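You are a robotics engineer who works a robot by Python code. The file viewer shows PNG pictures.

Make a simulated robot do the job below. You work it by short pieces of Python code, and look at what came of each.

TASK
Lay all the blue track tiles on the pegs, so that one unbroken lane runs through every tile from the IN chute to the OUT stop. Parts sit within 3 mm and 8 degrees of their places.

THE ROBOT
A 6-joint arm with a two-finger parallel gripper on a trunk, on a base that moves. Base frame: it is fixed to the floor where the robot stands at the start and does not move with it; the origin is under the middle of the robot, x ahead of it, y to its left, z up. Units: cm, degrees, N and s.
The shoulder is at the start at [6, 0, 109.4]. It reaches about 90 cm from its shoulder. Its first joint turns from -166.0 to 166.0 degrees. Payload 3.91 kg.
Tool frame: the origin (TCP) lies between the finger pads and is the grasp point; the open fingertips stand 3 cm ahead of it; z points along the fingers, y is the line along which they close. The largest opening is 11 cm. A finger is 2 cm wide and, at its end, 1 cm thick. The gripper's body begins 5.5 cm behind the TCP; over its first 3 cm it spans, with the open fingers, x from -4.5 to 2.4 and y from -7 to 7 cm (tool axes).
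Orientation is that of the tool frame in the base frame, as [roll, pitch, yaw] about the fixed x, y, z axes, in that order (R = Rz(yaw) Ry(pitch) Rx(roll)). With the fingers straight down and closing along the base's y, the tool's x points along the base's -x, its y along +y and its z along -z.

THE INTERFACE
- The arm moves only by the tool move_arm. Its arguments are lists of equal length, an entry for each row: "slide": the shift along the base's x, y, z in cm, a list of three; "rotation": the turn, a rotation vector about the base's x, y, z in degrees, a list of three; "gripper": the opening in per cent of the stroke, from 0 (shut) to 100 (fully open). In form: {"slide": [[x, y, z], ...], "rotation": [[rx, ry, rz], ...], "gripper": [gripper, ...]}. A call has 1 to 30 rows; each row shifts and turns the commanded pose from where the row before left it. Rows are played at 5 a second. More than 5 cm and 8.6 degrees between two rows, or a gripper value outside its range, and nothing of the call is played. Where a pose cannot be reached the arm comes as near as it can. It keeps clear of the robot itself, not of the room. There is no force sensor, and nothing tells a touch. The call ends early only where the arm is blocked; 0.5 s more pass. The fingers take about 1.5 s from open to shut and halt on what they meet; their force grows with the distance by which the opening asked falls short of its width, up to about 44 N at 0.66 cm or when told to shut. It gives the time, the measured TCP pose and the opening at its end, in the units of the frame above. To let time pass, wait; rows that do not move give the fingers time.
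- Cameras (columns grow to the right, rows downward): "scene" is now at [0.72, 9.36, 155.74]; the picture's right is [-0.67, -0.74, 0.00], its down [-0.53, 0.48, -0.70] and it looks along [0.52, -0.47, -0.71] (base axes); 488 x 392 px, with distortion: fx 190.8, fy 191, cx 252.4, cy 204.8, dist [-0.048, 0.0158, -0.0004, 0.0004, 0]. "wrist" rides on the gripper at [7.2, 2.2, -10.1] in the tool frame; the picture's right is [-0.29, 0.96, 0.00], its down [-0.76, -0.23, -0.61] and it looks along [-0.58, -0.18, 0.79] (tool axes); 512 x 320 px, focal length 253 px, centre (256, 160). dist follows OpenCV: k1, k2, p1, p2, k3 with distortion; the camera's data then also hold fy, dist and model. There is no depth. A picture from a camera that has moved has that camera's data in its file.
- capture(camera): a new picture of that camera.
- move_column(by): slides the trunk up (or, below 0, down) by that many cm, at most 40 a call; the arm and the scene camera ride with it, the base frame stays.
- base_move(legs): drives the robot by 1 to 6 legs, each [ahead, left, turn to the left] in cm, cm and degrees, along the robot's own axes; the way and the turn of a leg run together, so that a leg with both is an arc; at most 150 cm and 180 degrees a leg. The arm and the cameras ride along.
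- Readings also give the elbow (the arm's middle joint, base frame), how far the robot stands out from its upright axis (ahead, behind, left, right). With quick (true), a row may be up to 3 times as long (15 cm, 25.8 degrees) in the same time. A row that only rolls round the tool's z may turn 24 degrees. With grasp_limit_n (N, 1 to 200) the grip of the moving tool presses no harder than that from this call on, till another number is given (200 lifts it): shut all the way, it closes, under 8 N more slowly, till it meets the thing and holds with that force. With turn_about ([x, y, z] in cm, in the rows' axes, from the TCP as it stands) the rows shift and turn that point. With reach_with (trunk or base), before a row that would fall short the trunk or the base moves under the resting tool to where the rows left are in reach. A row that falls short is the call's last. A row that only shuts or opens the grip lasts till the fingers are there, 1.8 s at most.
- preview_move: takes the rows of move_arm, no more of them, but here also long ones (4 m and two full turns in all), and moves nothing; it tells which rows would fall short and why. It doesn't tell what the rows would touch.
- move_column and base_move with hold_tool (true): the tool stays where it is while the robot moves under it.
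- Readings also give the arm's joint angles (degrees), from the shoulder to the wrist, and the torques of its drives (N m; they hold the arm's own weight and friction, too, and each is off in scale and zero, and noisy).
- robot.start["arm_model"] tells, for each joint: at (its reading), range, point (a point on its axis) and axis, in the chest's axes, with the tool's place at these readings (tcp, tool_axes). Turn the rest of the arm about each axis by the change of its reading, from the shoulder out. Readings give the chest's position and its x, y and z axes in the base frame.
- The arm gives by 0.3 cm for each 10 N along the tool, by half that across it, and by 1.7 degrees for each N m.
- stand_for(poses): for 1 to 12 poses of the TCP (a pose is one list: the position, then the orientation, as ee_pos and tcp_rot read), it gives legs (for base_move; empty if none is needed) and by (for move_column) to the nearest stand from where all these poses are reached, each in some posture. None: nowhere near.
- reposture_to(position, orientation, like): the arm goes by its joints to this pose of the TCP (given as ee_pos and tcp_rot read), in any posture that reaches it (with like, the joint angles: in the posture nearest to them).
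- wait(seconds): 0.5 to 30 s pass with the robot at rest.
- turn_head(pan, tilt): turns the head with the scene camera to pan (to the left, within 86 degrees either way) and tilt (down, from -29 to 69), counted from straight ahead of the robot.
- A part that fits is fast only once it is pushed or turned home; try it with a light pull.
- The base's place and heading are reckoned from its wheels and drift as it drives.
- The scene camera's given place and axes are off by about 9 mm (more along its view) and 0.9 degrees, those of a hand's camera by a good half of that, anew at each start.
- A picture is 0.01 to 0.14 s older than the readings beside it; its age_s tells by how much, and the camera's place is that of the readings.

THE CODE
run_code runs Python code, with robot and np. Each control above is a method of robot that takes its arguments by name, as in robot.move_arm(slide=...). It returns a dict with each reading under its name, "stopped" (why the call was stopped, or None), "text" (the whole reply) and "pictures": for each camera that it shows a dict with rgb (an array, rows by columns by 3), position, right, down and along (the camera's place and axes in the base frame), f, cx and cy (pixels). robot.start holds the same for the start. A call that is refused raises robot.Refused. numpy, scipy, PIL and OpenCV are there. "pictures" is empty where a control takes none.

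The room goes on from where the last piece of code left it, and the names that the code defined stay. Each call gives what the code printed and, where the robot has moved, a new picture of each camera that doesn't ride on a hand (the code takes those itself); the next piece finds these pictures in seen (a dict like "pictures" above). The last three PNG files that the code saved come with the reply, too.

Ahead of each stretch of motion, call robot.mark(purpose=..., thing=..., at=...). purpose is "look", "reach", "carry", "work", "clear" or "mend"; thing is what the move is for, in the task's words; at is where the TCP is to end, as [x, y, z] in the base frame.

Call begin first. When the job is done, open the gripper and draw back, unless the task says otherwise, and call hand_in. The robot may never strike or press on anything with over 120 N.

Request:
begin()

```text
The code runs in /workdir/runs/start0.
clock: 0.0
ee_pos: [38.31, 24.97, 118.63]
tcp_rot: [-179.8, 0.0, 179.9]
width: 11.02
joint angles: [-37.7, 16.5, 0.0, 78.7, 0.0, 84.8, 37.7]
joint torques: [0.56, -9.78, -0.56, -10.16, -0.01, 0.09, -0.1]
elbow: [11.88, 4.57, 145.18]
trunk travel left (down, up): [-53.4, 5.6]
robot x, y, heading: [0.12, 0.19, 0.1]
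stands out: [43.6, 29.6, 32.0, 29.6]
chest position: [0.1, 0.12, 109.24]
chest axes: [[1.0, 0.0, -0.0003], [0.0, 1.0, -0.0009], [0.0003, 0.0009, 1.0]]
head pan, tilt: [-42.3, 45.3]
at 0 s; pictures: scene
```

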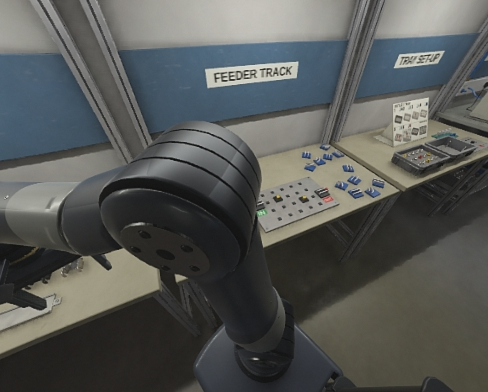

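```python
import json
from PIL import Image
s=robot.start
for k,v in s.items():
    if k!='pictures': print(k, v)
for c,p in s['pictures'].items():
    print(c,{k:(v if k!='rgb' else v.shape) for k,v in p.items()})
im=Image.fromarray(s['pictures']['scene']['rgb'])
im.crop((230,120,430,260)).resize((1400,980),Image.BICUBIC).save('a.png')
w=robot.capture(camera='wrist')
print({k:(v if k!='pictures' else None) for k,v in w.items()})
p=w['pictures']['wrist']
print({k:(v if k!='rgb' else v.shape) for k,v in p.items()})
Image.fromarray(p['rgb']).resize((1024,640),Image.BICUBIC).save('b.png')
```

```text
stopped None
text clock: 0.0
ee_pos: [38.31, 24.97, 118.63]
tcp_rot: [-179.8, 0.0, 179.9]
width: 11.02
joint angles: [-37.7, 16.5, 0.0, 78.7, 0.0, 84.8, 37.7]
joint torques: [0.56, -9.78, -0.56, -10.16, -0.01, 0.09, -0.1]
elbow: [11.88, 4.57, 145.18]
trunk travel left (down, up): [-53.4, 5.6]
robot x, y, heading: [0.12, 0.19, 0.1]
stands out: [43.6, 29.6, 32.0, 29.6]
chest position: [0.1, 0.12, 109.24]
chest axes: [[1.0, 0.0, -0.0003], [0.0, 1.0, -0.0009], [0.0003, 0.0009, 1.0]]
head pan, tilt: [-42.3, 45.3]
clock 0.0
ee_pos [38.31, 24.97, 118.63]
tcp_rot [-179.8, 0.0, 179.9]
width 11.02
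joint angles [-37.7, 16.5, 0.0, 78.7, 0.0, 84.8, 37.7]
joint torques [0.56, -9.78, -0.56, -10.16, -0.01, 0.09, -0.1]
elbow [11.88, 4.57, 145.18]
trunk travel left (down, up) [-53.4, 5.6]
robot x, y, heading [0.12, 0.19, 0.1]
stands out [43.6, 29.6, 32.0, 29.6]
chest position [0.1, 0.12, 109.24]
chest axes [[1.0, 0.0, -0.0003], [0.0, 1.0, -0.0009], [0.0003, 0.0009, 1.0]]
head pan, tilt [-42.3, 45.3]
arm_model {'at': [-37.67, 16.5, 0.0, 78.72, 0.0, 84.79, 37.67], 'range': [[-164.0, 164.0], [-84.0, 118.0], [0.0, 0.0], [2.0, 152.0], [-164.0, 164.0], [-115.0, 115.0], [-172.0, 172.0]], 'point': [[5.97, -0.08, -16.54], [5.96, -0.1, 0.02], [8.41, 1.79, 10.49], [11.86, 4.43, 35.78], [20.12, 10.81, 31.82], [38.13, 24.71, 29.76], [38.13, 24.72, 22.76]], 'axis': [[0.0003, 0.0009, -1.0], [-0.6111, 0.7916, 0.0005], [0.0, 0.0, 0.0], [-0.6111, 0.7916, 0.0005], [0.7883, 0.6086, -0.0901], [-0.6111, 0.7916, 0.0004], [0.0003, 0.0008, -1.0]], 'slides': [False, False, False, False, False, False, False], 'tcp': [38.14, 24.73, 9.26], 'tool_axes': [[-1.0, 0.0, -0.0003], [0.0, 1.0, 0.0008], [0.0003, 0.0008, -1.0]]}
scene {'position': array([  0.72,   9.36, 155.74]), 'right': array([-0.6726, -0.74  ,  0.0009]), 'down': array([-0.5259,  0.4771, -0.7041]), 'along': array([ 0.5206, -0.474 , -0.7101]), 'f': 190.8, 'cx': 252.4, 'cy': 204.8, 'fy': 191.0, 'dist': array([-0.048 ,  0.0158, -0.0004,  0.0004,  0.    ]), 'model': 'radial', 'age_s': 0.047, 'rgb': (392, 488, 3)}
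wrist {'position': array([ 31.03,  27.18, 128.56]), 'right': array([ 0.2909,  0.9568, -0.001 ]), 'down': array([ 0.7604, -0.2306,  0.6072]), 'along': array([ 0.5807, -0.1773, -0.7946]), 'f': 252.9, 'cx': 256.0, 'cy': 160.0, 'age_s': 0.032, 'rgb': (320, 512, 3)}
{'stopped': None, 'text': 'taken', 'taken': '', 'pictures': None}
{'position': array([ 31.03,  27.18, 128.56]), 'right': array([ 0.2909,  0.9568, -0.001 ]), 'down': array([ 0.7604, -0.2306,  0.6072]), 'along': array([ 0.5807, -0.1773, -0.7946]), 'f': 252.9, 'cx': 256.0, 'cy': 160.0, 'age_s': 0.032, 'rgb': (320, 512, 3)}
at 0 s; pictures: a.png, b.png
```

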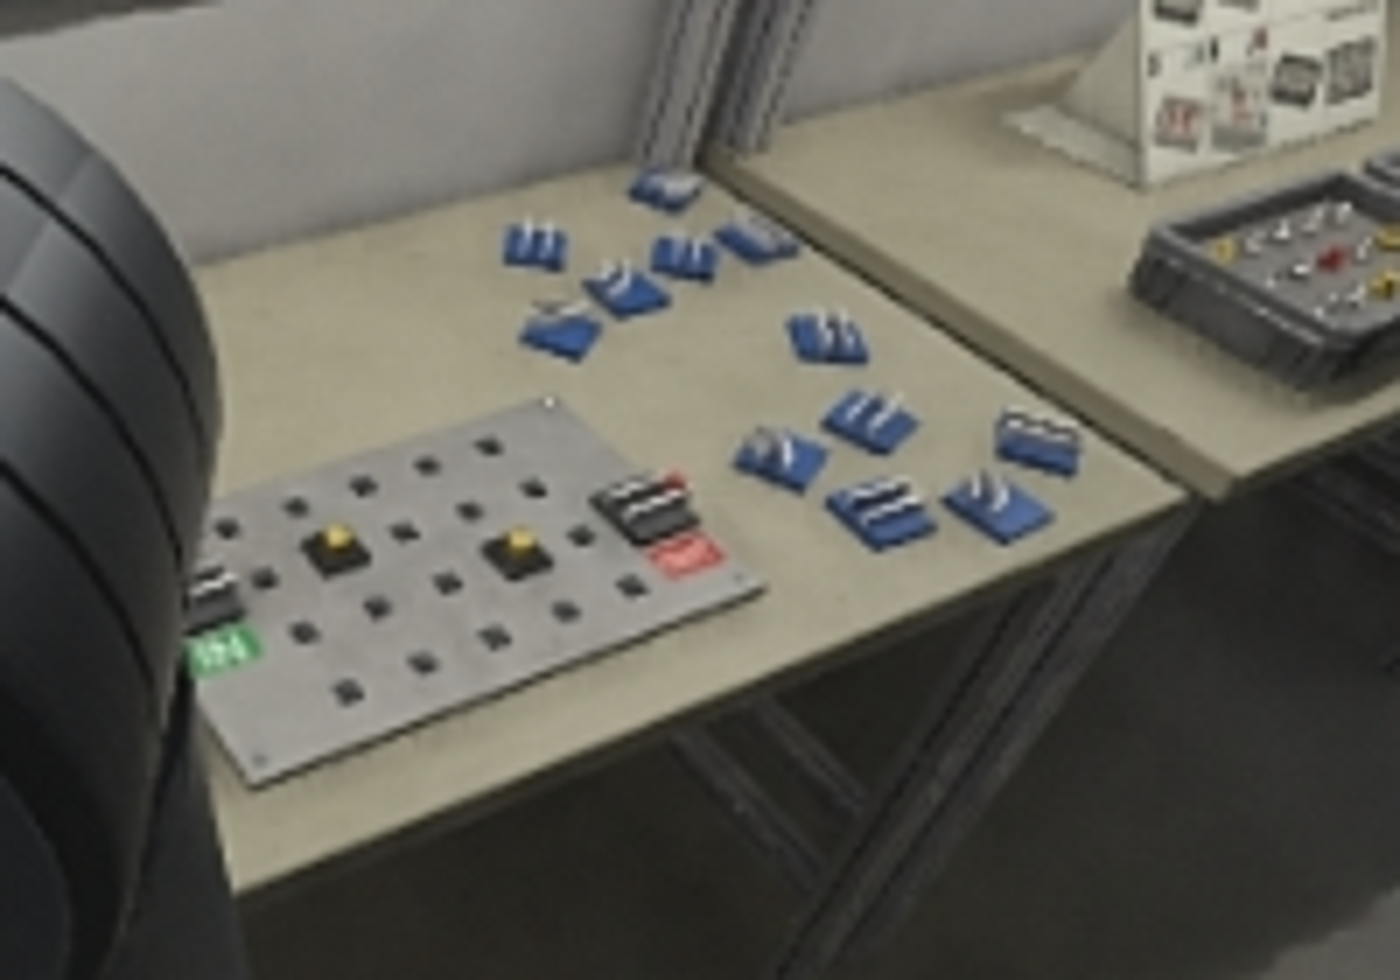

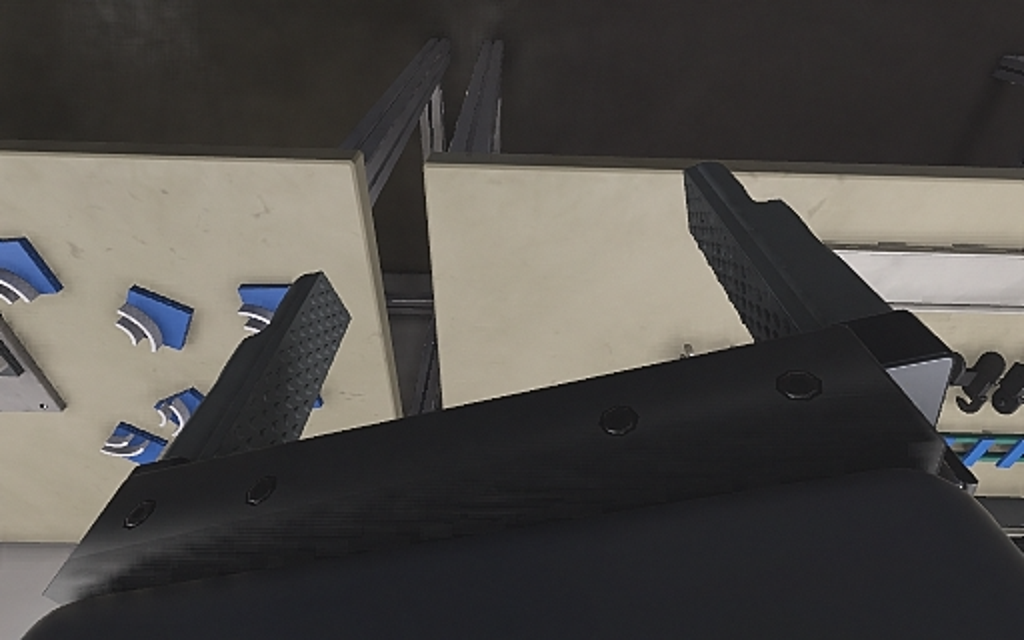

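```python
import cv2
from scipy.spatial.transform import Rotation as Rot
def Kd(p):
    K=np.array([[p['f'],0,p['cx']],[0,p.get('fy',p['f']),p['cy']],[0,0,1.]])
    return K,np.array(p.get('dist',np.zeros(5)),float)
def Rc(p): return np.array([p['right'],p['down'],p['along']],float).T
def ray(p,uv):
    K,d=Kd(p)
    uv=np.array(uv,float).reshape(-1,1,2)
    n=cv2.undistortPoints(uv,K,d).reshape(-1,2)
    v=np.c_[n,np.ones(len(n))]@Rc(p).T
    return v
def onz(p,uv,z):
    v=ray(p,uv); o=np.array(p['position'],float)
    t=(z-o[2])/v[:,2]
    return o+v*t[:,None]
def proj(p,X):
    K,d=Kd(p)
    X=np.array(X,float).reshape(-1,3)
    c=(X-np.array(p['position']))@Rc(p)
    uv,_=cv2.projectPoints(c,np.zeros(3),np.zeros(3),K,d)
    return uv.reshape(-1,2)
S0=s['pictures']['scene']; W0=p
def sc(x,y): return (230+x/7-0.5,120+y/7-0.5)
for z in [70,74,78,82,86,90]:
    print(z)
    print(' scene edge',onz(S0,[sc(240,890),sc(1185,492)],z).round(1).tolist())
    print(' wrist edge',onz(W0,[(0,75),(177,80)],z).round(1).tolist())
    print(' board',onz(S0,[sc(248,782),sc(762,588),sc(555,396)],z).round(1).tolist(), onz(W0,[(32,204)],z).round(1).tolist())
Image.fromarray(S0['rgb']).resize((1464,1176),Image.BICUBIC).save('a.png')
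Image.fromarray(W0['rgb']).crop((0,90,200,290)).resize((1000,1000),Image.BICUBIC).save('b.png')
```

```text
70
 scene edge [[36.9, -31.6, 70.0], [5.3, -134.2, 70.0]]
 wrist edge [[32.8, -35.5, 70.0], [45.8, 3.2, 70.0]]
 board [[43.6, -39.1, 70.0], [27.3, -89.6, 70.0], [57.6, -99.4, 70.0]] [[69.8, -63.4, 70.0]]
74
 scene edge [[35.2, -29.7, 74.0], [5.1, -127.5, 74.0]]
 wrist edge [[32.7, -31.2, 74.0], [44.8, 4.9, 74.0]]
 board [[41.6, -36.9, 74.0], [26.1, -85.0, 74.0], [55.0, -94.4, 74.0]] [[67.1, -57.3, 74.0]]
78
 scene edge [[33.5, -27.8, 78.0], [4.9, -120.8, 78.0]]
 wrist edge [[32.6, -27.0, 78.0], [43.8, 6.5, 78.0]]
 board [[39.6, -34.6, 78.0], [24.8, -80.4, 78.0], [52.3, -89.3, 78.0]] [[64.5, -51.1, 78.0]]
82
 scene edge [[31.8, -25.9, 82.0], [4.6, -114.1, 82.0]]
 wrist edge [[32.5, -22.7, 82.0], [42.8, 8.1, 82.0]]
 board [[37.6, -32.3, 82.0], [23.6, -75.7, 82.0], [49.6, -84.2, 82.0]] [[61.8, -44.9, 82.0]]
86
 scene edge [[30.1, -24.0, 86.0], [4.4, -107.4, 86.0]]
 wrist edge [[32.3, -18.4, 86.0], [41.8, 9.8, 86.0]]
 board [[35.6, -30.1, 86.0], [22.3, -71.1, 86.0], [47.0, -79.1, 86.0]] [[59.2, -38.7, 86.0]]
90
 scene edge [[28.5, -22.1, 90.0], [4.2, -100.7, 90.0]]
 wrist edge [[32.2, -14.1, 90.0], [40.8, 11.4, 90.0]]
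 board [[33.6, -27.8, 90.0], [21.1, -66.5, 90.0], [44.3, -74.1, 90.0]] [[56.5, -32.5, 90.0]]
at 0 s; pictures: a.png, b.png
```

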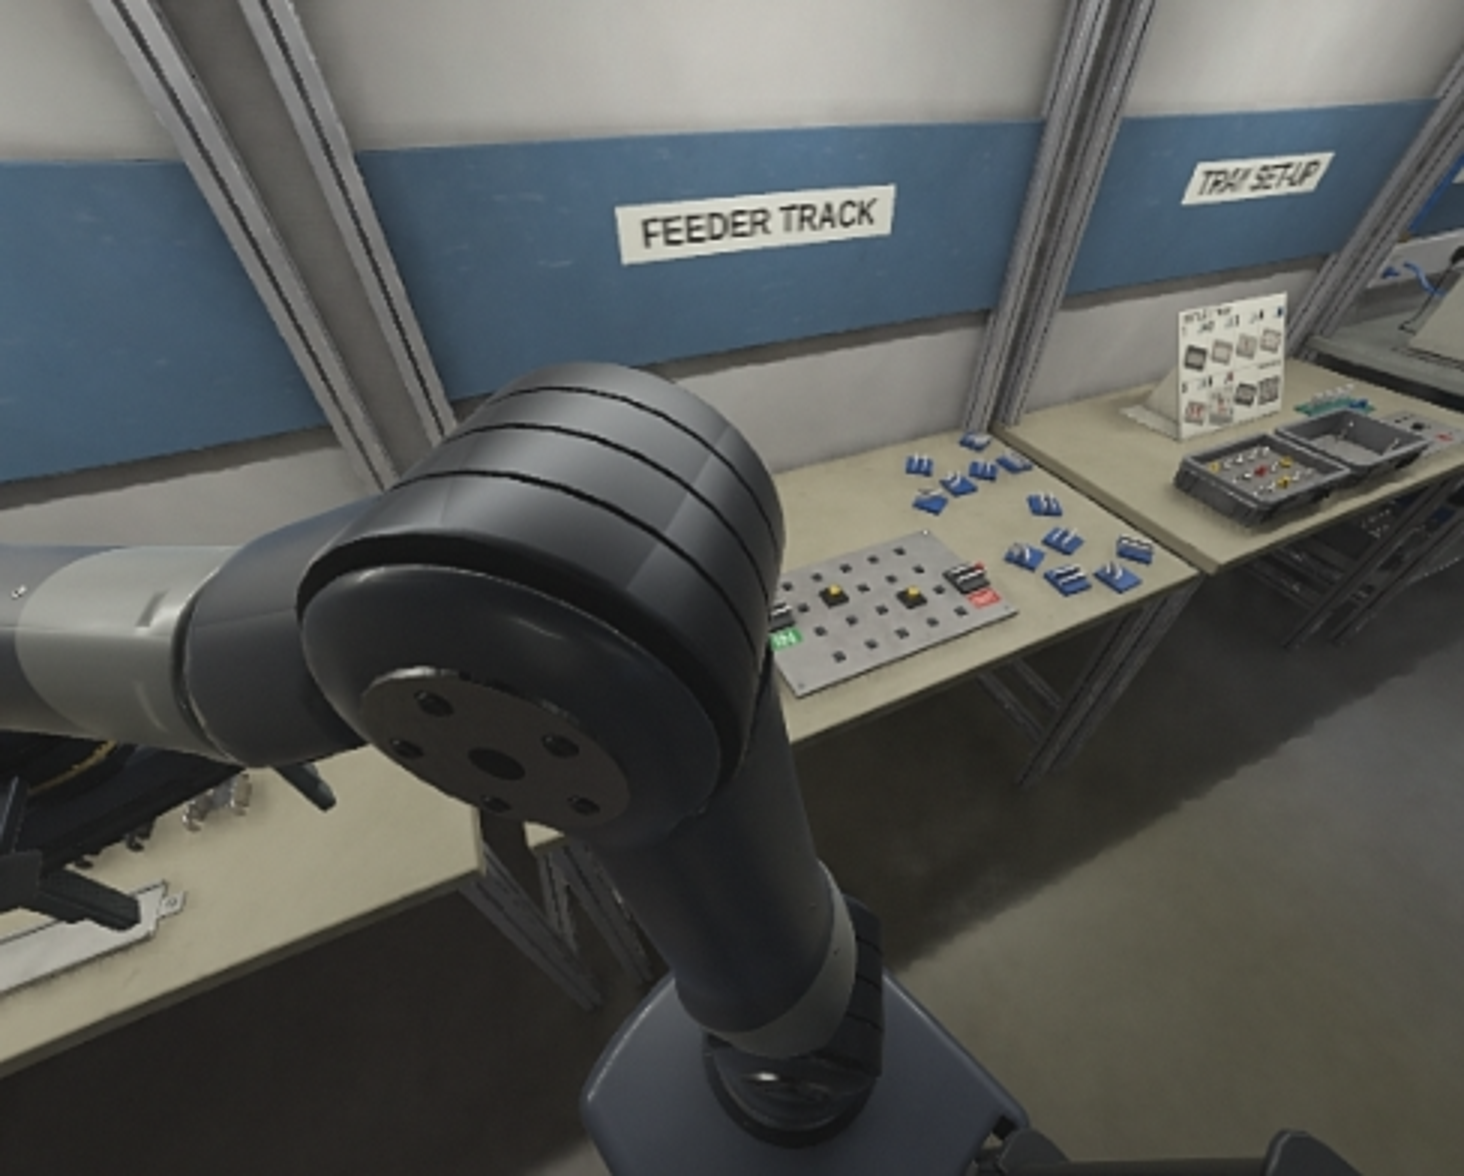

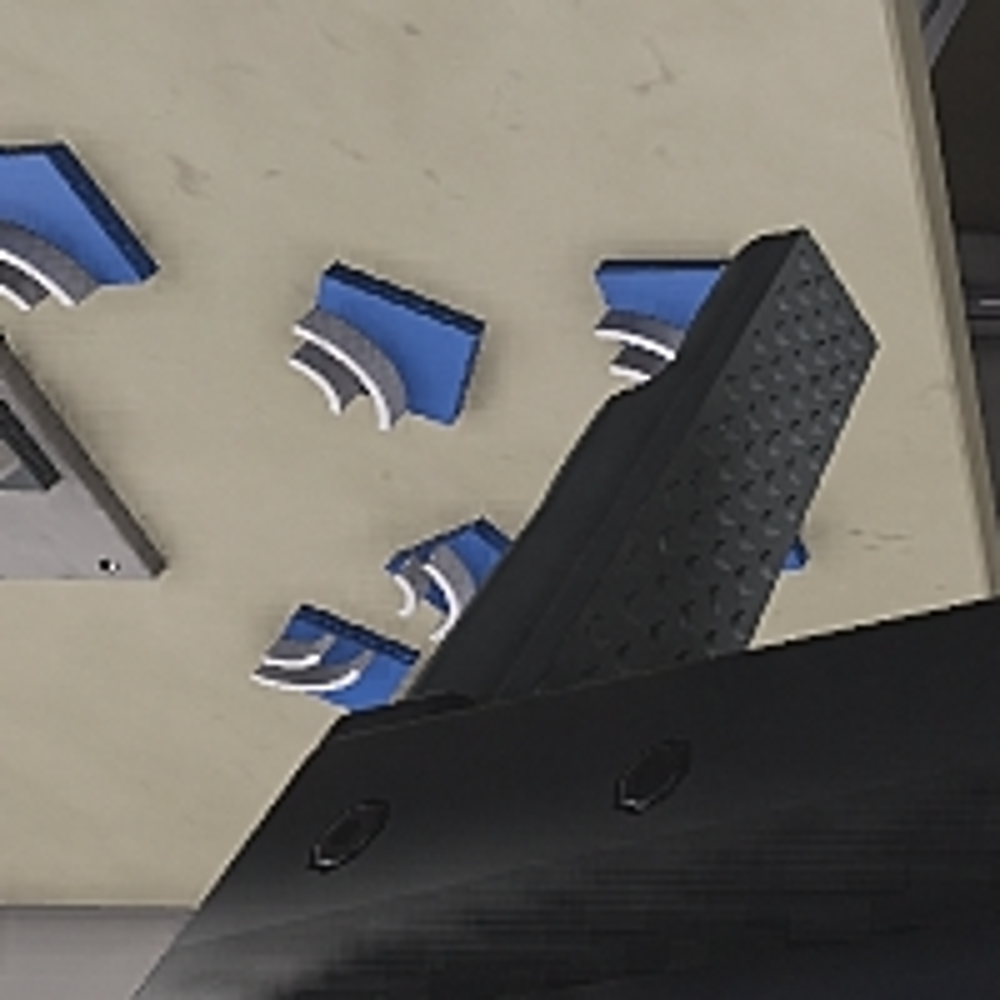

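```python
th=np.radians(-17.3); D=np.array([np.cos(th),np.sin(th)]); T=np.array([-np.sin(th),np.cos(th)])
def dt(X): X=np.array(X).reshape(-1,3); return np.c_[X[:,:2]@D,X[:,:2]@T]
til=[(535,248),(685,258),(757,241),(665,192),(828,342),(870,424),(880,514),(1038,445),(628,293),(560,335),(782,462),(1000,510)]
pegs=[(226,527),(296,506),(362,485),(427,465),(487,445),(264,578),(403,531),(469,510),(534,488),(303,631),(376,607),(447,582),(580,535),(347,691),(423,663),(495,637),(565,610),(631,585)]
z=85.5
print(dt(onz(S0,[sc(*a) for a in til],z+1)).round(1))
print(dt(onz(S0,[sc(*a) for a in pegs],z+1.2)).round(1))
print(dt(onz(W0,[(a/5,90+b/5) for a,b in [(40,210),(400,340),(680,320),(460,570),(340,660),(770,560)]],z+1)).round(1))
print('edge',dt(onz(S0,[sc(240,890),sc(1185,492),sc(700,160),sc(200,270)],z)).round(1), dt(onz(W0,[(0,75),(177,80),(10,271)],z)).round(1))
```

```text
[[ 88.7 -74.3]
 [ 81.  -86.8]
 [ 80.5 -95.8]
 [ 92.3 -93.8]
 [ 64.1 -89.1]
 [ 53.4 -83.3]
 [ 44.5 -75.3]
 [ 45.3 -94.4]
 [ 78.3 -77.5]
 [ 75.2 -67.2]
 [ 52.7 -72.7]
 [ 40.8 -84.5]]
[[ 64.7 -27.6]
 [ 64.5 -33.6]
 [ 64.5 -39.6]
 [ 64.5 -45.7]
 [ 64.6 -51.6]
 [ 58.5 -27.6]
 [ 58.6 -39.7]
 [ 58.5 -45.7]
 [ 58.5 -51.9]
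 [ 52.6 -27.6]
 [ 52.4 -33.5]
 [ 52.4 -39.6]
 [ 52.4 -51.8]
 [ 46.4 -27.5]
 [ 46.4 -33.6]
 [ 46.3 -39.6]
 [ 46.4 -45.8]
 [ 46.4 -51.9]]
[[ 47.2 -12.6]
 [ 53.4  -1.3]
 [ 52.3  10.7]
 [ 67.4  -4.2]
 [ 74.2 -13. ]
 [ 66.5  11. ]]
edge [[  36.2  -14.1]
 [  36.4 -102. ]
 [  97.8 -103.8]
 [ 100.3  -42.9]] [[ 36.5  -8.5]
 [ 37.2  21.6]
 [100.2 -43.8]]
at 0 s; pictures: none, as the robot has not moved
```

```python
for z in [25,35,50,70,85,90]:
    print(z,onz(S0,[(585/3,1100/3),(665/3,985/3),(885/3,970/3),(1025/3,1120/3),(790/3,1080/3)],z).round(1)[:,:2].tolist())
def P(d,t,z): return [float(x) for x in (D*d+T*t)]+[z]
for d,t in [(55,-40),(92.3,-93.8),(88.7,-74.3),(74,-13),(66.5,11)]:
    for ps in ([P(d,t,90)+[180,0,162.7]],[P(d,t,90)+[180,0,162.7],P(55,-40,91)+[180,0,162.7]]):
        try:
            r=robot.stand_for(poses=ps); print(d,t,len(ps),r['text'])
        except Exception as e: print(e)
Image.fromarray(S0['rgb']).crop((130,250,488,392)).resize((1432,568),Image.BICUBIC).point(lambda v:min(255,int(255*(v/255)**0.6))).save('a.png')
```

```text
25 [[27.3, 26.4], [32.4, 5.2], [4.7, -29.2], [-26.8, -28.9], [5.0, -2.6]]
35 [[25.3, 25.1], [29.9, 5.5], [4.4, -26.2], [-24.7, -26.0], [4.6, -1.7]]
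50 [[22.2, 23.2], [26.3, 6.0], [3.9, -21.8], [-21.6, -21.6], [4.1, -0.3]]
70 [[18.2, 20.6], [21.5, 6.6], [3.3, -15.9], [-17.4, -15.7], [3.5, 1.5]]
85 [[15.1, 18.6], [17.8, 7.1], [2.9, -11.5], [-14.2, -11.4], [3.0, 2.9]]
90 [[14.1, 17.9], [16.6, 7.3], [2.7, -10.0], [-13.1, -9.9], [2.9, 3.3]]
55 -40 1 legs: [[7.5, -7.5, 0.0]]
by: 0.0
55 -40 2 legs: [[7.5, -7.5, 0.0]]
by: 0.0
92.3 -93.8 1 legs: [[15.0, -67.5, 0.0], [0.0, 0.0, -15.0]]
by: -20.0
92.3 -93.8 2 legs: [[15.0, -67.5, 0.0], [0.0, 0.0, -15.0]]
by: -20.0
88.7 -74.3 1 legs: [[22.5, -60.0, 0.0]]
by: -20.0
88.7 -74.3 2 legs: [[15.0, -67.5, 0.0]]
by: -20.0
74 -13 1 legs: [[7.5, -15.0, 0.0]]
by: 0.0
74 -13 2 legs: [[7.5, -15.0, 0.0]]
by: 0.0
66.5 11 1 legs: [[7.5, 0.0, 0.0]]
by: 0.0
66.5 11 2 legs: [[7.5, -7.5, 0.0]]
by: 0.0
at 0 s; pictures: scene, a.png
```

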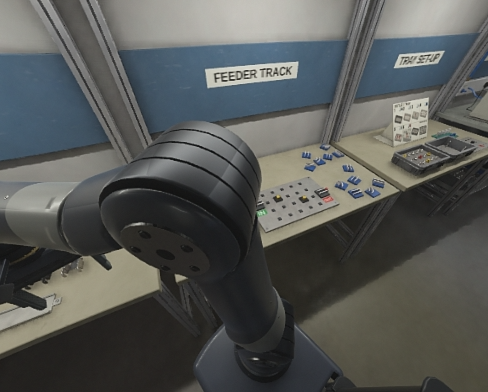

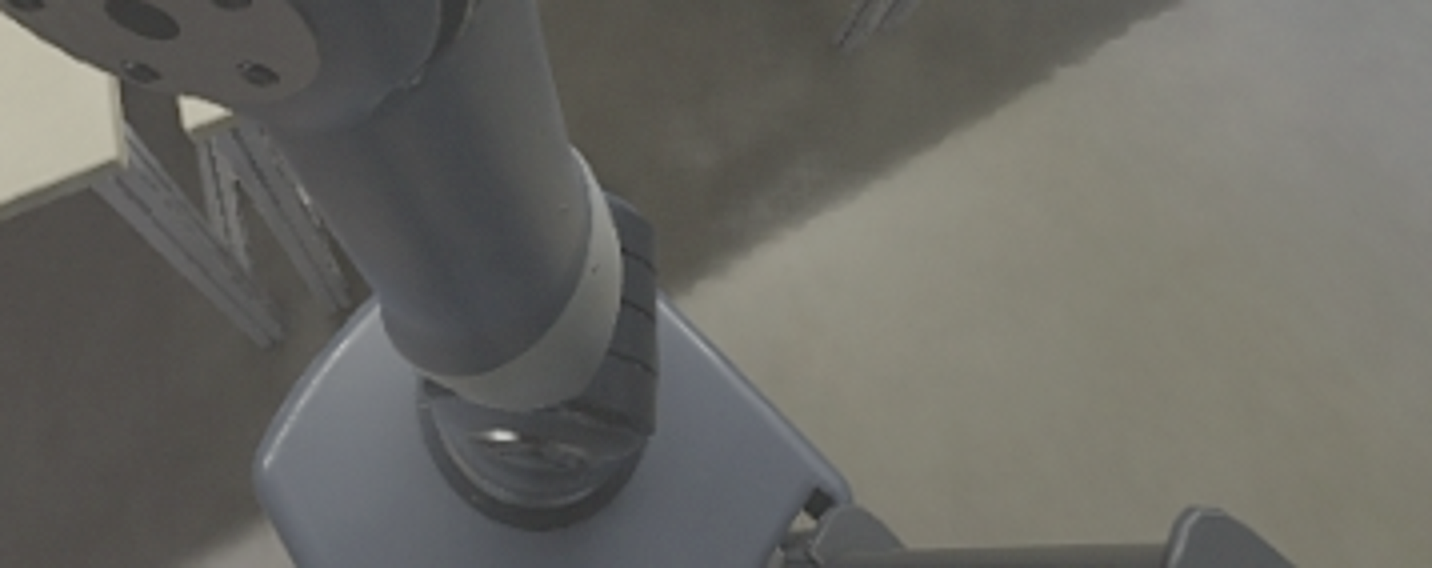

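```python
def c4(x,y): return (130+x/4-.5,250+y/4-.5)
ring=[c4(419,390),c4(428,445),c4(470,503),c4(540,530),c4(600,505),c4(640,455)]
def circ(P):
    A=np.c_[2*P,np.ones(len(P))]; b=(P**2).sum(1); x=np.linalg.lstsq(A,b,rcond=None)[0]
    return x[:2].round(1),np.sqrt(x[2]+x[0]**2+x[1]**2).round(1)
for z in [25,30,50,70,85,92]:
    print(z,circ(onz(S0,ring,z)[:,:2]))
print('right leg foot',dt(onz(S0,[(1020/3,785/3),(1035/3,788/3),(1045/3,775/3)],0)).round(1))
print('left leg foot',dt(onz(S0,[c4(345,310),c4(275,345)],0)).round(1), dt(onz(W0,[(215,20),(224,20),(242,21),(250,21)],0)).round(1))
im=Image.fromarray(S0['rgb']).point(lambda v:min(255,int(255*(v/255)**0.55)))
im.crop((250,170,430,290)).resize((1440,960),Image.BICUBIC).save('a.png')
im.crop((130,250,330,392)).resize((1400,994),Image.BICUBIC).save('b.png')
Image.fromarray(W0['rgb']).point(lambda v:min(255,int(255*(v/255)**0.55))).crop((120,0,320,220)).resize((1000,1100),Image.BICUBIC).save('c.png')
```

```text
25 (array([10.5, -7.7]), np.float64(16.4))
30 (array([10.1, -7.1]), np.float64(15.8))
50 (array([ 8.6, -4.5]), np.float64(13.3))
70 (array([ 7.1, -1.9]), np.float64(10.8))
85 (array([6. , 0.1]), np.float64(8.9))
92 (array([5.5, 1. ]), np.float64(8.0))
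right leg foot [[  39.7  -97.1]
 [  37.  -100.5]
 [  38.9 -106.4]]
left leg foot [[37.9 19.2]
 [37.8 31.9]] [[40.7 16.8]
 [40.7 20.8]
 [41.  28.9]
 [41.  32.5]]
at 0 s; pictures: a.png, b.png, c.png
```

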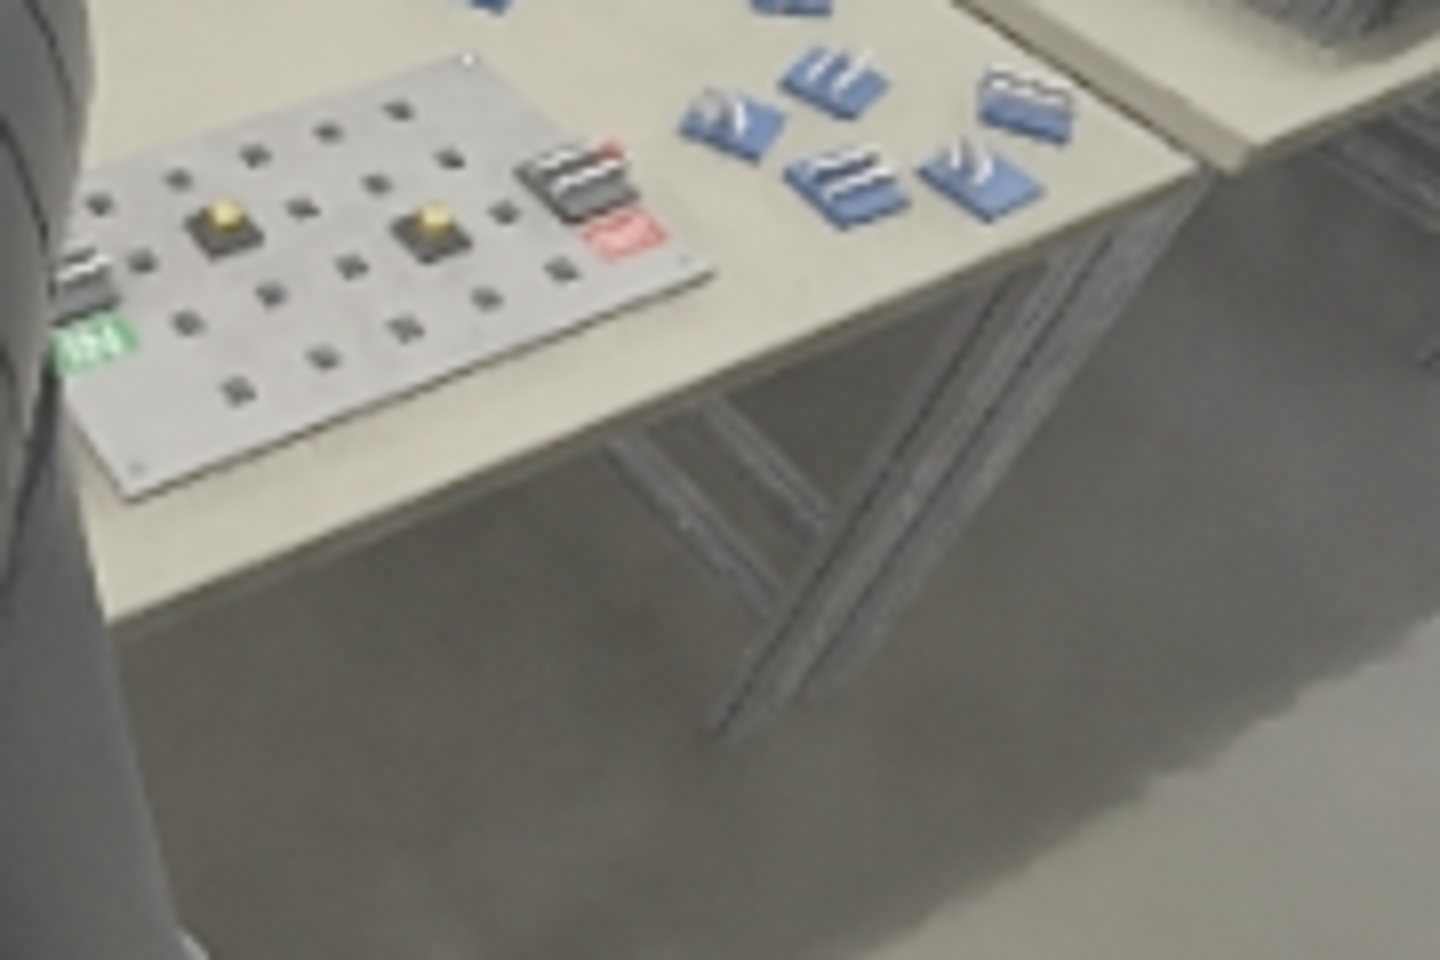

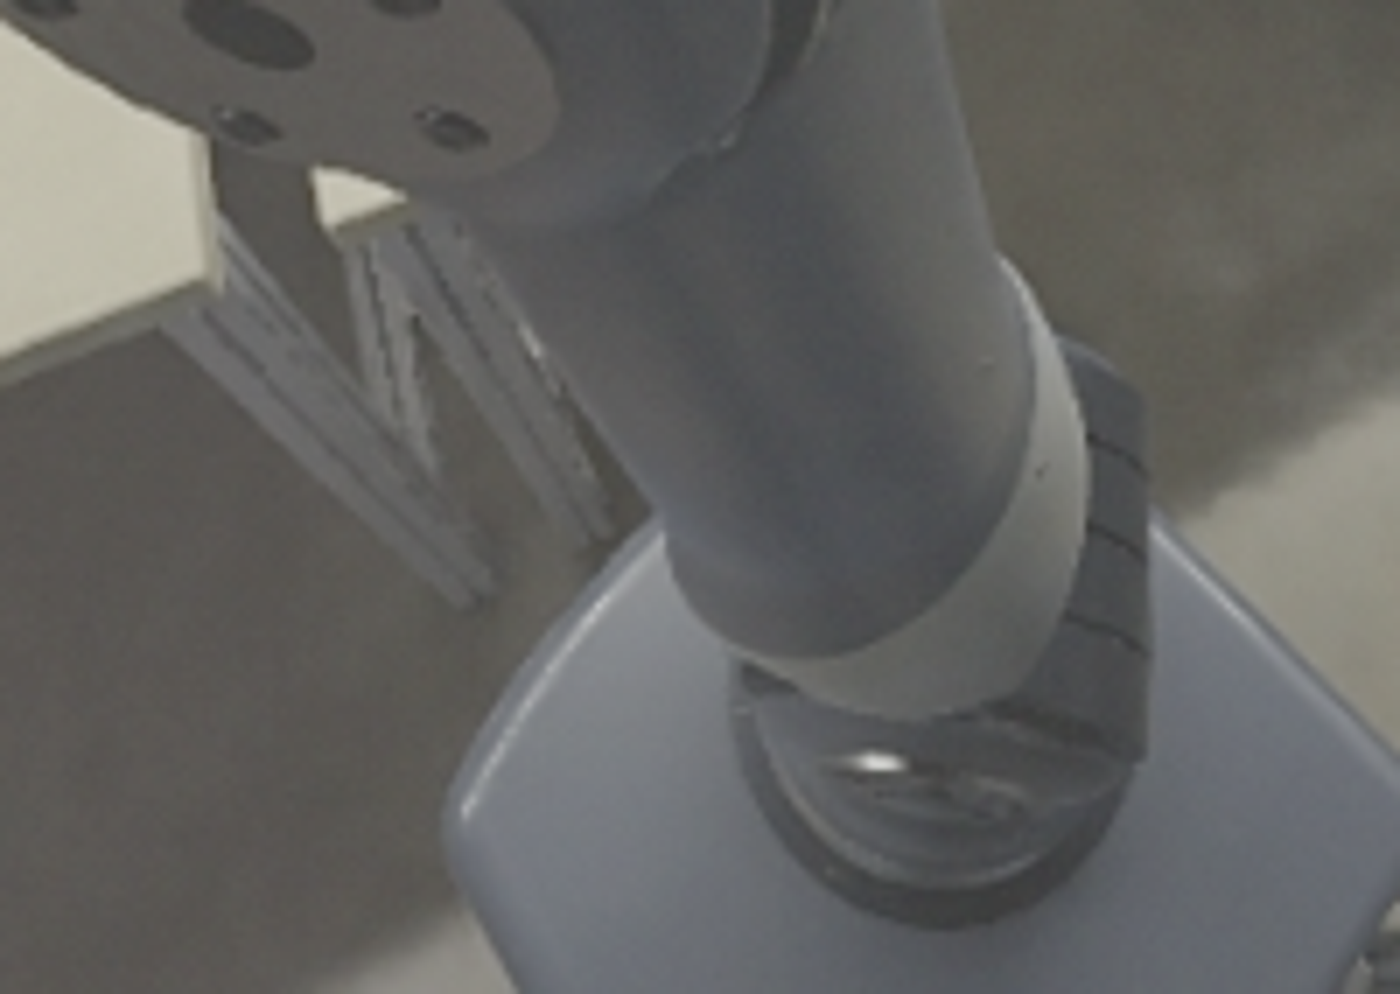

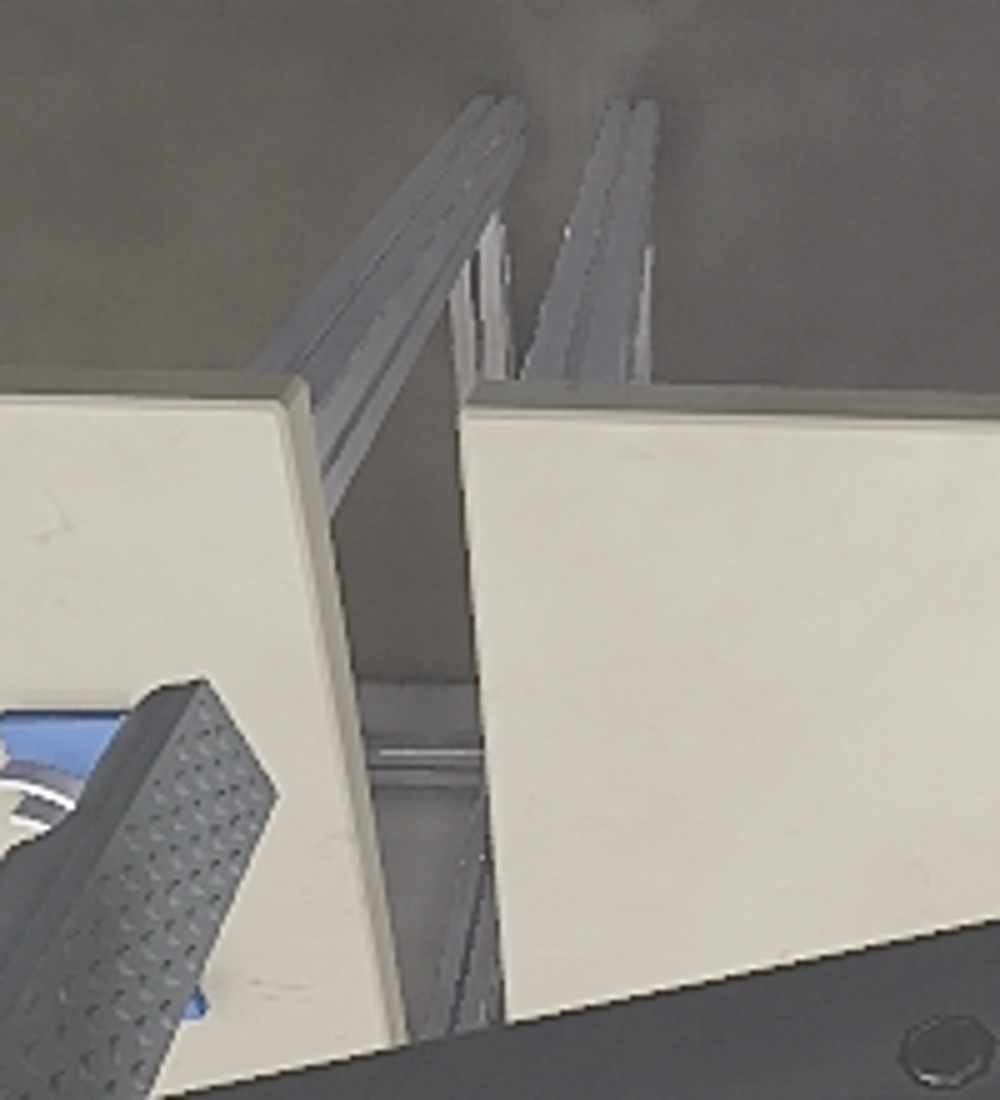

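```python
import pickle
def leg_for(dx,dy,turn):
    t=np.radians(turn)
    if abs(t)<1e-6: return [dx,dy,0]
    M=np.array([[np.sin(t)/t,-(1-np.cos(t))/t],[(1-np.cos(t))/t,np.sin(t)/t]])
    a=np.linalg.solve(M,[dx,dy]); return [float(a[0]),float(a[1]),turn]
tgt=D*6+T*(-19)
lg=leg_for(tgt[0]-0.12,tgt[1]-0.19,-17.4); print(lg)
end=tgt+D*38.2+T*24.8
robot.mark(purpose='reach',thing='blue track tiles left of the board',at=[float(end[0]),float(end[1]),118.6])
r=robot.base_move(legs=[lg]); print(r['text'])
LOG=[]
def snap(r,name=None,scale=2):
    p=robot.capture(camera='wrist')['pictures']['wrist']
    p=dict(p); p['ee']=np.array(r['ee_pos'],float); p['rot']=np.array(r['tcp_rot'],float); p['width']=r['width']; p['q']=r['joint angles']; p['base']=r['robot x, y, heading']
    LOG.append(p)
    if name: Image.fromarray(p['rgb']).resize((512*scale,320*scale),Image.BICUBIC).save(name)
    return p
p=snap(r,'a.png',3)
```

```text
[3.0130521119782374, -19.966185068237607, -17.4]
clock: 1.9
ee_pos: [43.75, -8.15, 118.47]
tcp_rot: [-179.9, 0.0, 162.7]
width: 11.02
joint angles: [-37.7, 16.6, 0.0, 78.7, 0.0, 84.8, 37.7]
joint torques: [0.4, -9.65, -0.44, -10.37, -0.04, 0.09, -0.09]
elbow: [12.7, -19.81, 144.95]
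trunk travel left (down, up): [-53.4, 5.6]
robot x, y, heading: [-0.26, -20.52, -17.3]
stands out: [43.7, 29.6, 31.9, 29.6]
chest position: [-0.09, -20.6, 109.4]
chest axes: [[0.9548, -0.2971, -0.0004], [0.2971, 0.9548, -0.0008], [0.0006, 0.0007, 1.0]]
head pan, tilt: [-42.3, 45.3]
at 2 s; pictures: scene, a.png
```

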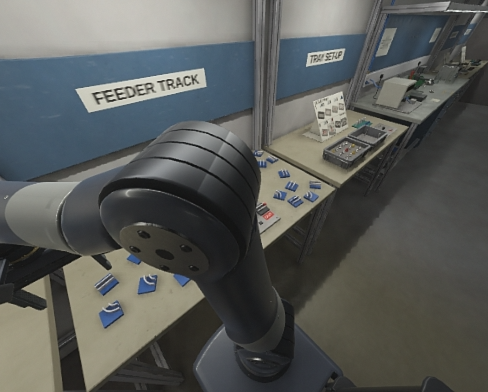

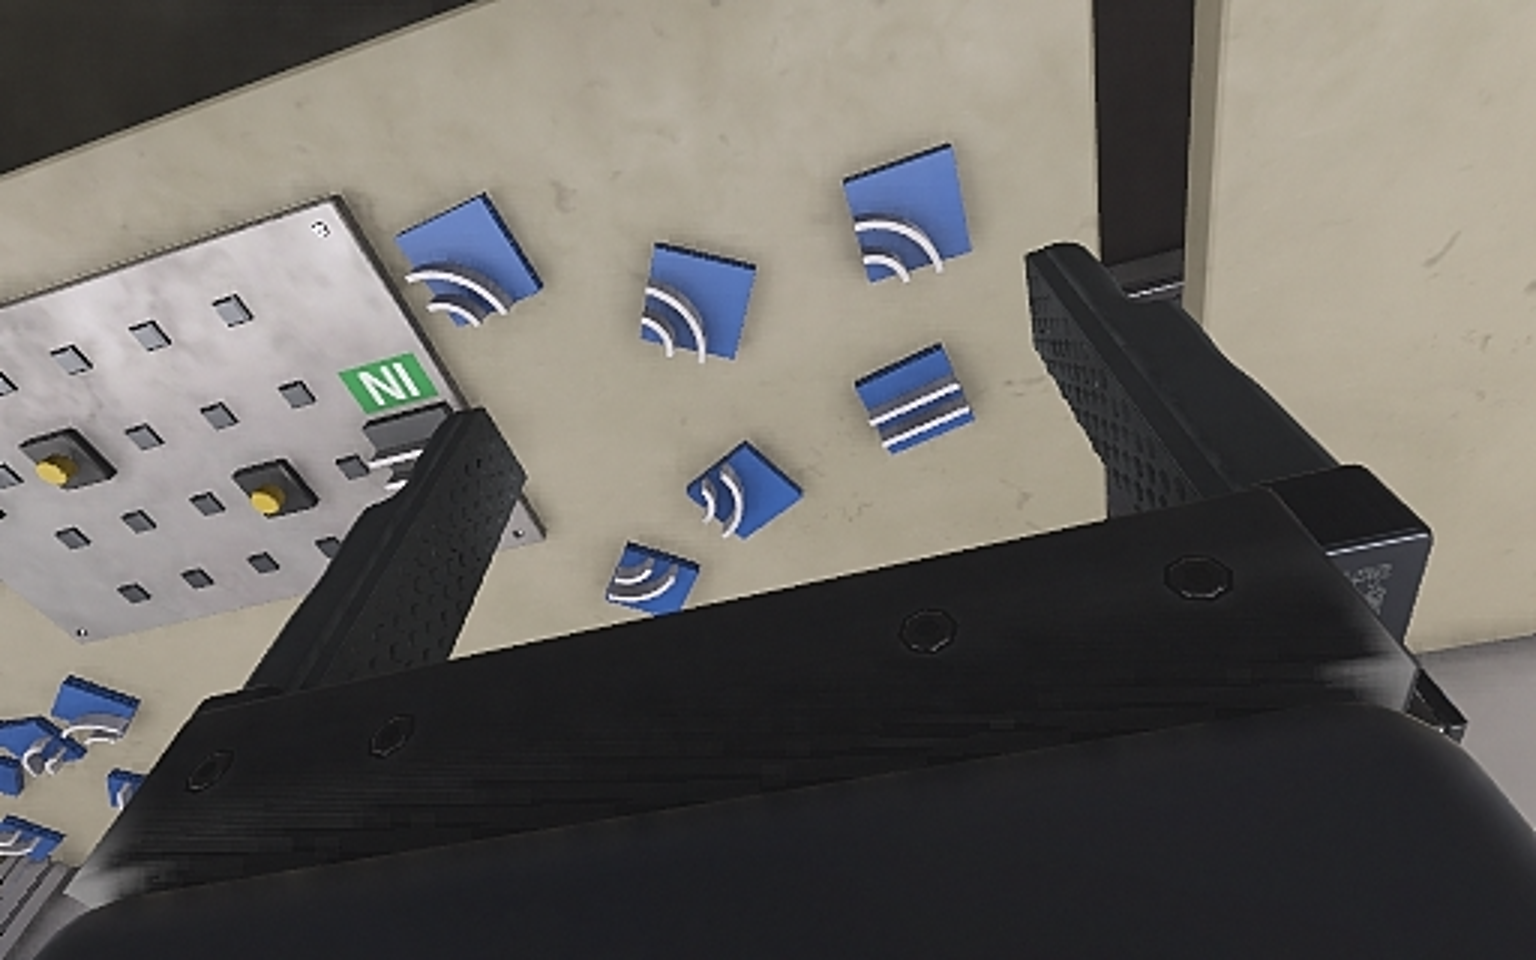

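```python
def Rt(rot): return Rot.from_euler('xyz',rot,degrees=True).as_matrix()
p=LOG[-1]
R=Rt(p['rot']); 
Cn=R.T@(p['position']-p['ee']); Rn=R.T@Rc(p); print(Cn,Rn.T)
R0=Rt(s['tcp_rot']); print(R0.T@(W0['position']-np.array(s['ee_pos'])), (R0.T@Rc(W0)).T)
tips=np.array([[1,5.5,3],[-1,5.5,3],[1,-5.5,3],[-1,-5.5,3]])
print((proj(p,p['ee']+tips@R.T)+.5)*3)
# lane
def paths():
    free={(r,c) for r in range(4) for c in range(5)}-{(1,1),(2,3)}
    out=[]
    def go(pa):
        if pa[-1]==(2,4): out.append(pa); return
        r,c=pa[-1]
        for n in [(r+1,c),(r-1,c),(r,c+1),(r,c-1)]:
            if n in free and n not in pa: go(pa+[n])
    go([(1,0)]); return out
for pa in paths():
    if len(pa)>=16:
        f=[(1,-1)]+pa+[(2,5)]
        st=sum(1 for i in range(1,len(f)-1) if f[i-1][0]==f[i+1][0] or f[i-1][1]==f[i+1][1])
        print(len(pa),st,pa)
def crop(p,box,name,k=8,g=1.0):
    im=Image.fromarray(p['rgb']).crop(box)
    if g!=1: im=im.point(lambda v:min(255,int(255*(v/255)**g)))
    im.resize(((box[2]-box[0])*k,(box[3]-box[1])*k),Image.BICUBIC).save(name)
crop(p,(120,40,340,180),'a.png',7,0.7)
crop(p,(320,60,440,180),'b.png',8,0.5)
crop(p,(0,55,190,225),'c.png',7,0.7)
```

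```text
[  7.19650789   2.17137022 -10.08380511] [[-0.29071229  0.95683666 -0.00107   ]
 [-0.76015747 -0.23163926 -0.60699664]
 [-0.58102813 -0.17563838  0.79480776]]
[ 7.28384609  2.16261509 -9.93760948] [[-0.28922963  0.95730392 -0.00234163]
 [-0.76080131 -0.23139063 -0.60639599]
 [-0.58100856 -0.17351147  0.79521051]]
[[1050.720827    255.12863375]
 [1058.56423597  352.30440545]
 [ 494.98457248  409.59339376]
 [ 541.02817706  484.52404162]]
16 6 [(1, 0), (0, 0), (0, 1), (0, 2), (0, 3), (1, 3), (1, 2), (2, 2), (2, 1), (2, 0), (3, 0), (3, 1), (3, 2), (3, 3), (3, 4), (2, 4)]
16 6 [(1, 0), (0, 0), (0, 1), (0, 2), (0, 3), (0, 4), (1, 4), (1, 3), (1, 2), (2, 2), (2, 1), (3, 1), (3, 2), (3, 3), (3, 4), (2, 4)]
18 8 [(1, 0), (0, 0), (0, 1), (0, 2), (0, 3), (0, 4), (1, 4), (1, 3), (1, 2), (2, 2), (2, 1), (2, 0), (3, 0), (3, 1), (3, 2), (3, 3), (3, 4), (2, 4)]
at 2 s; pictures: a.png, b.png, c.png
```

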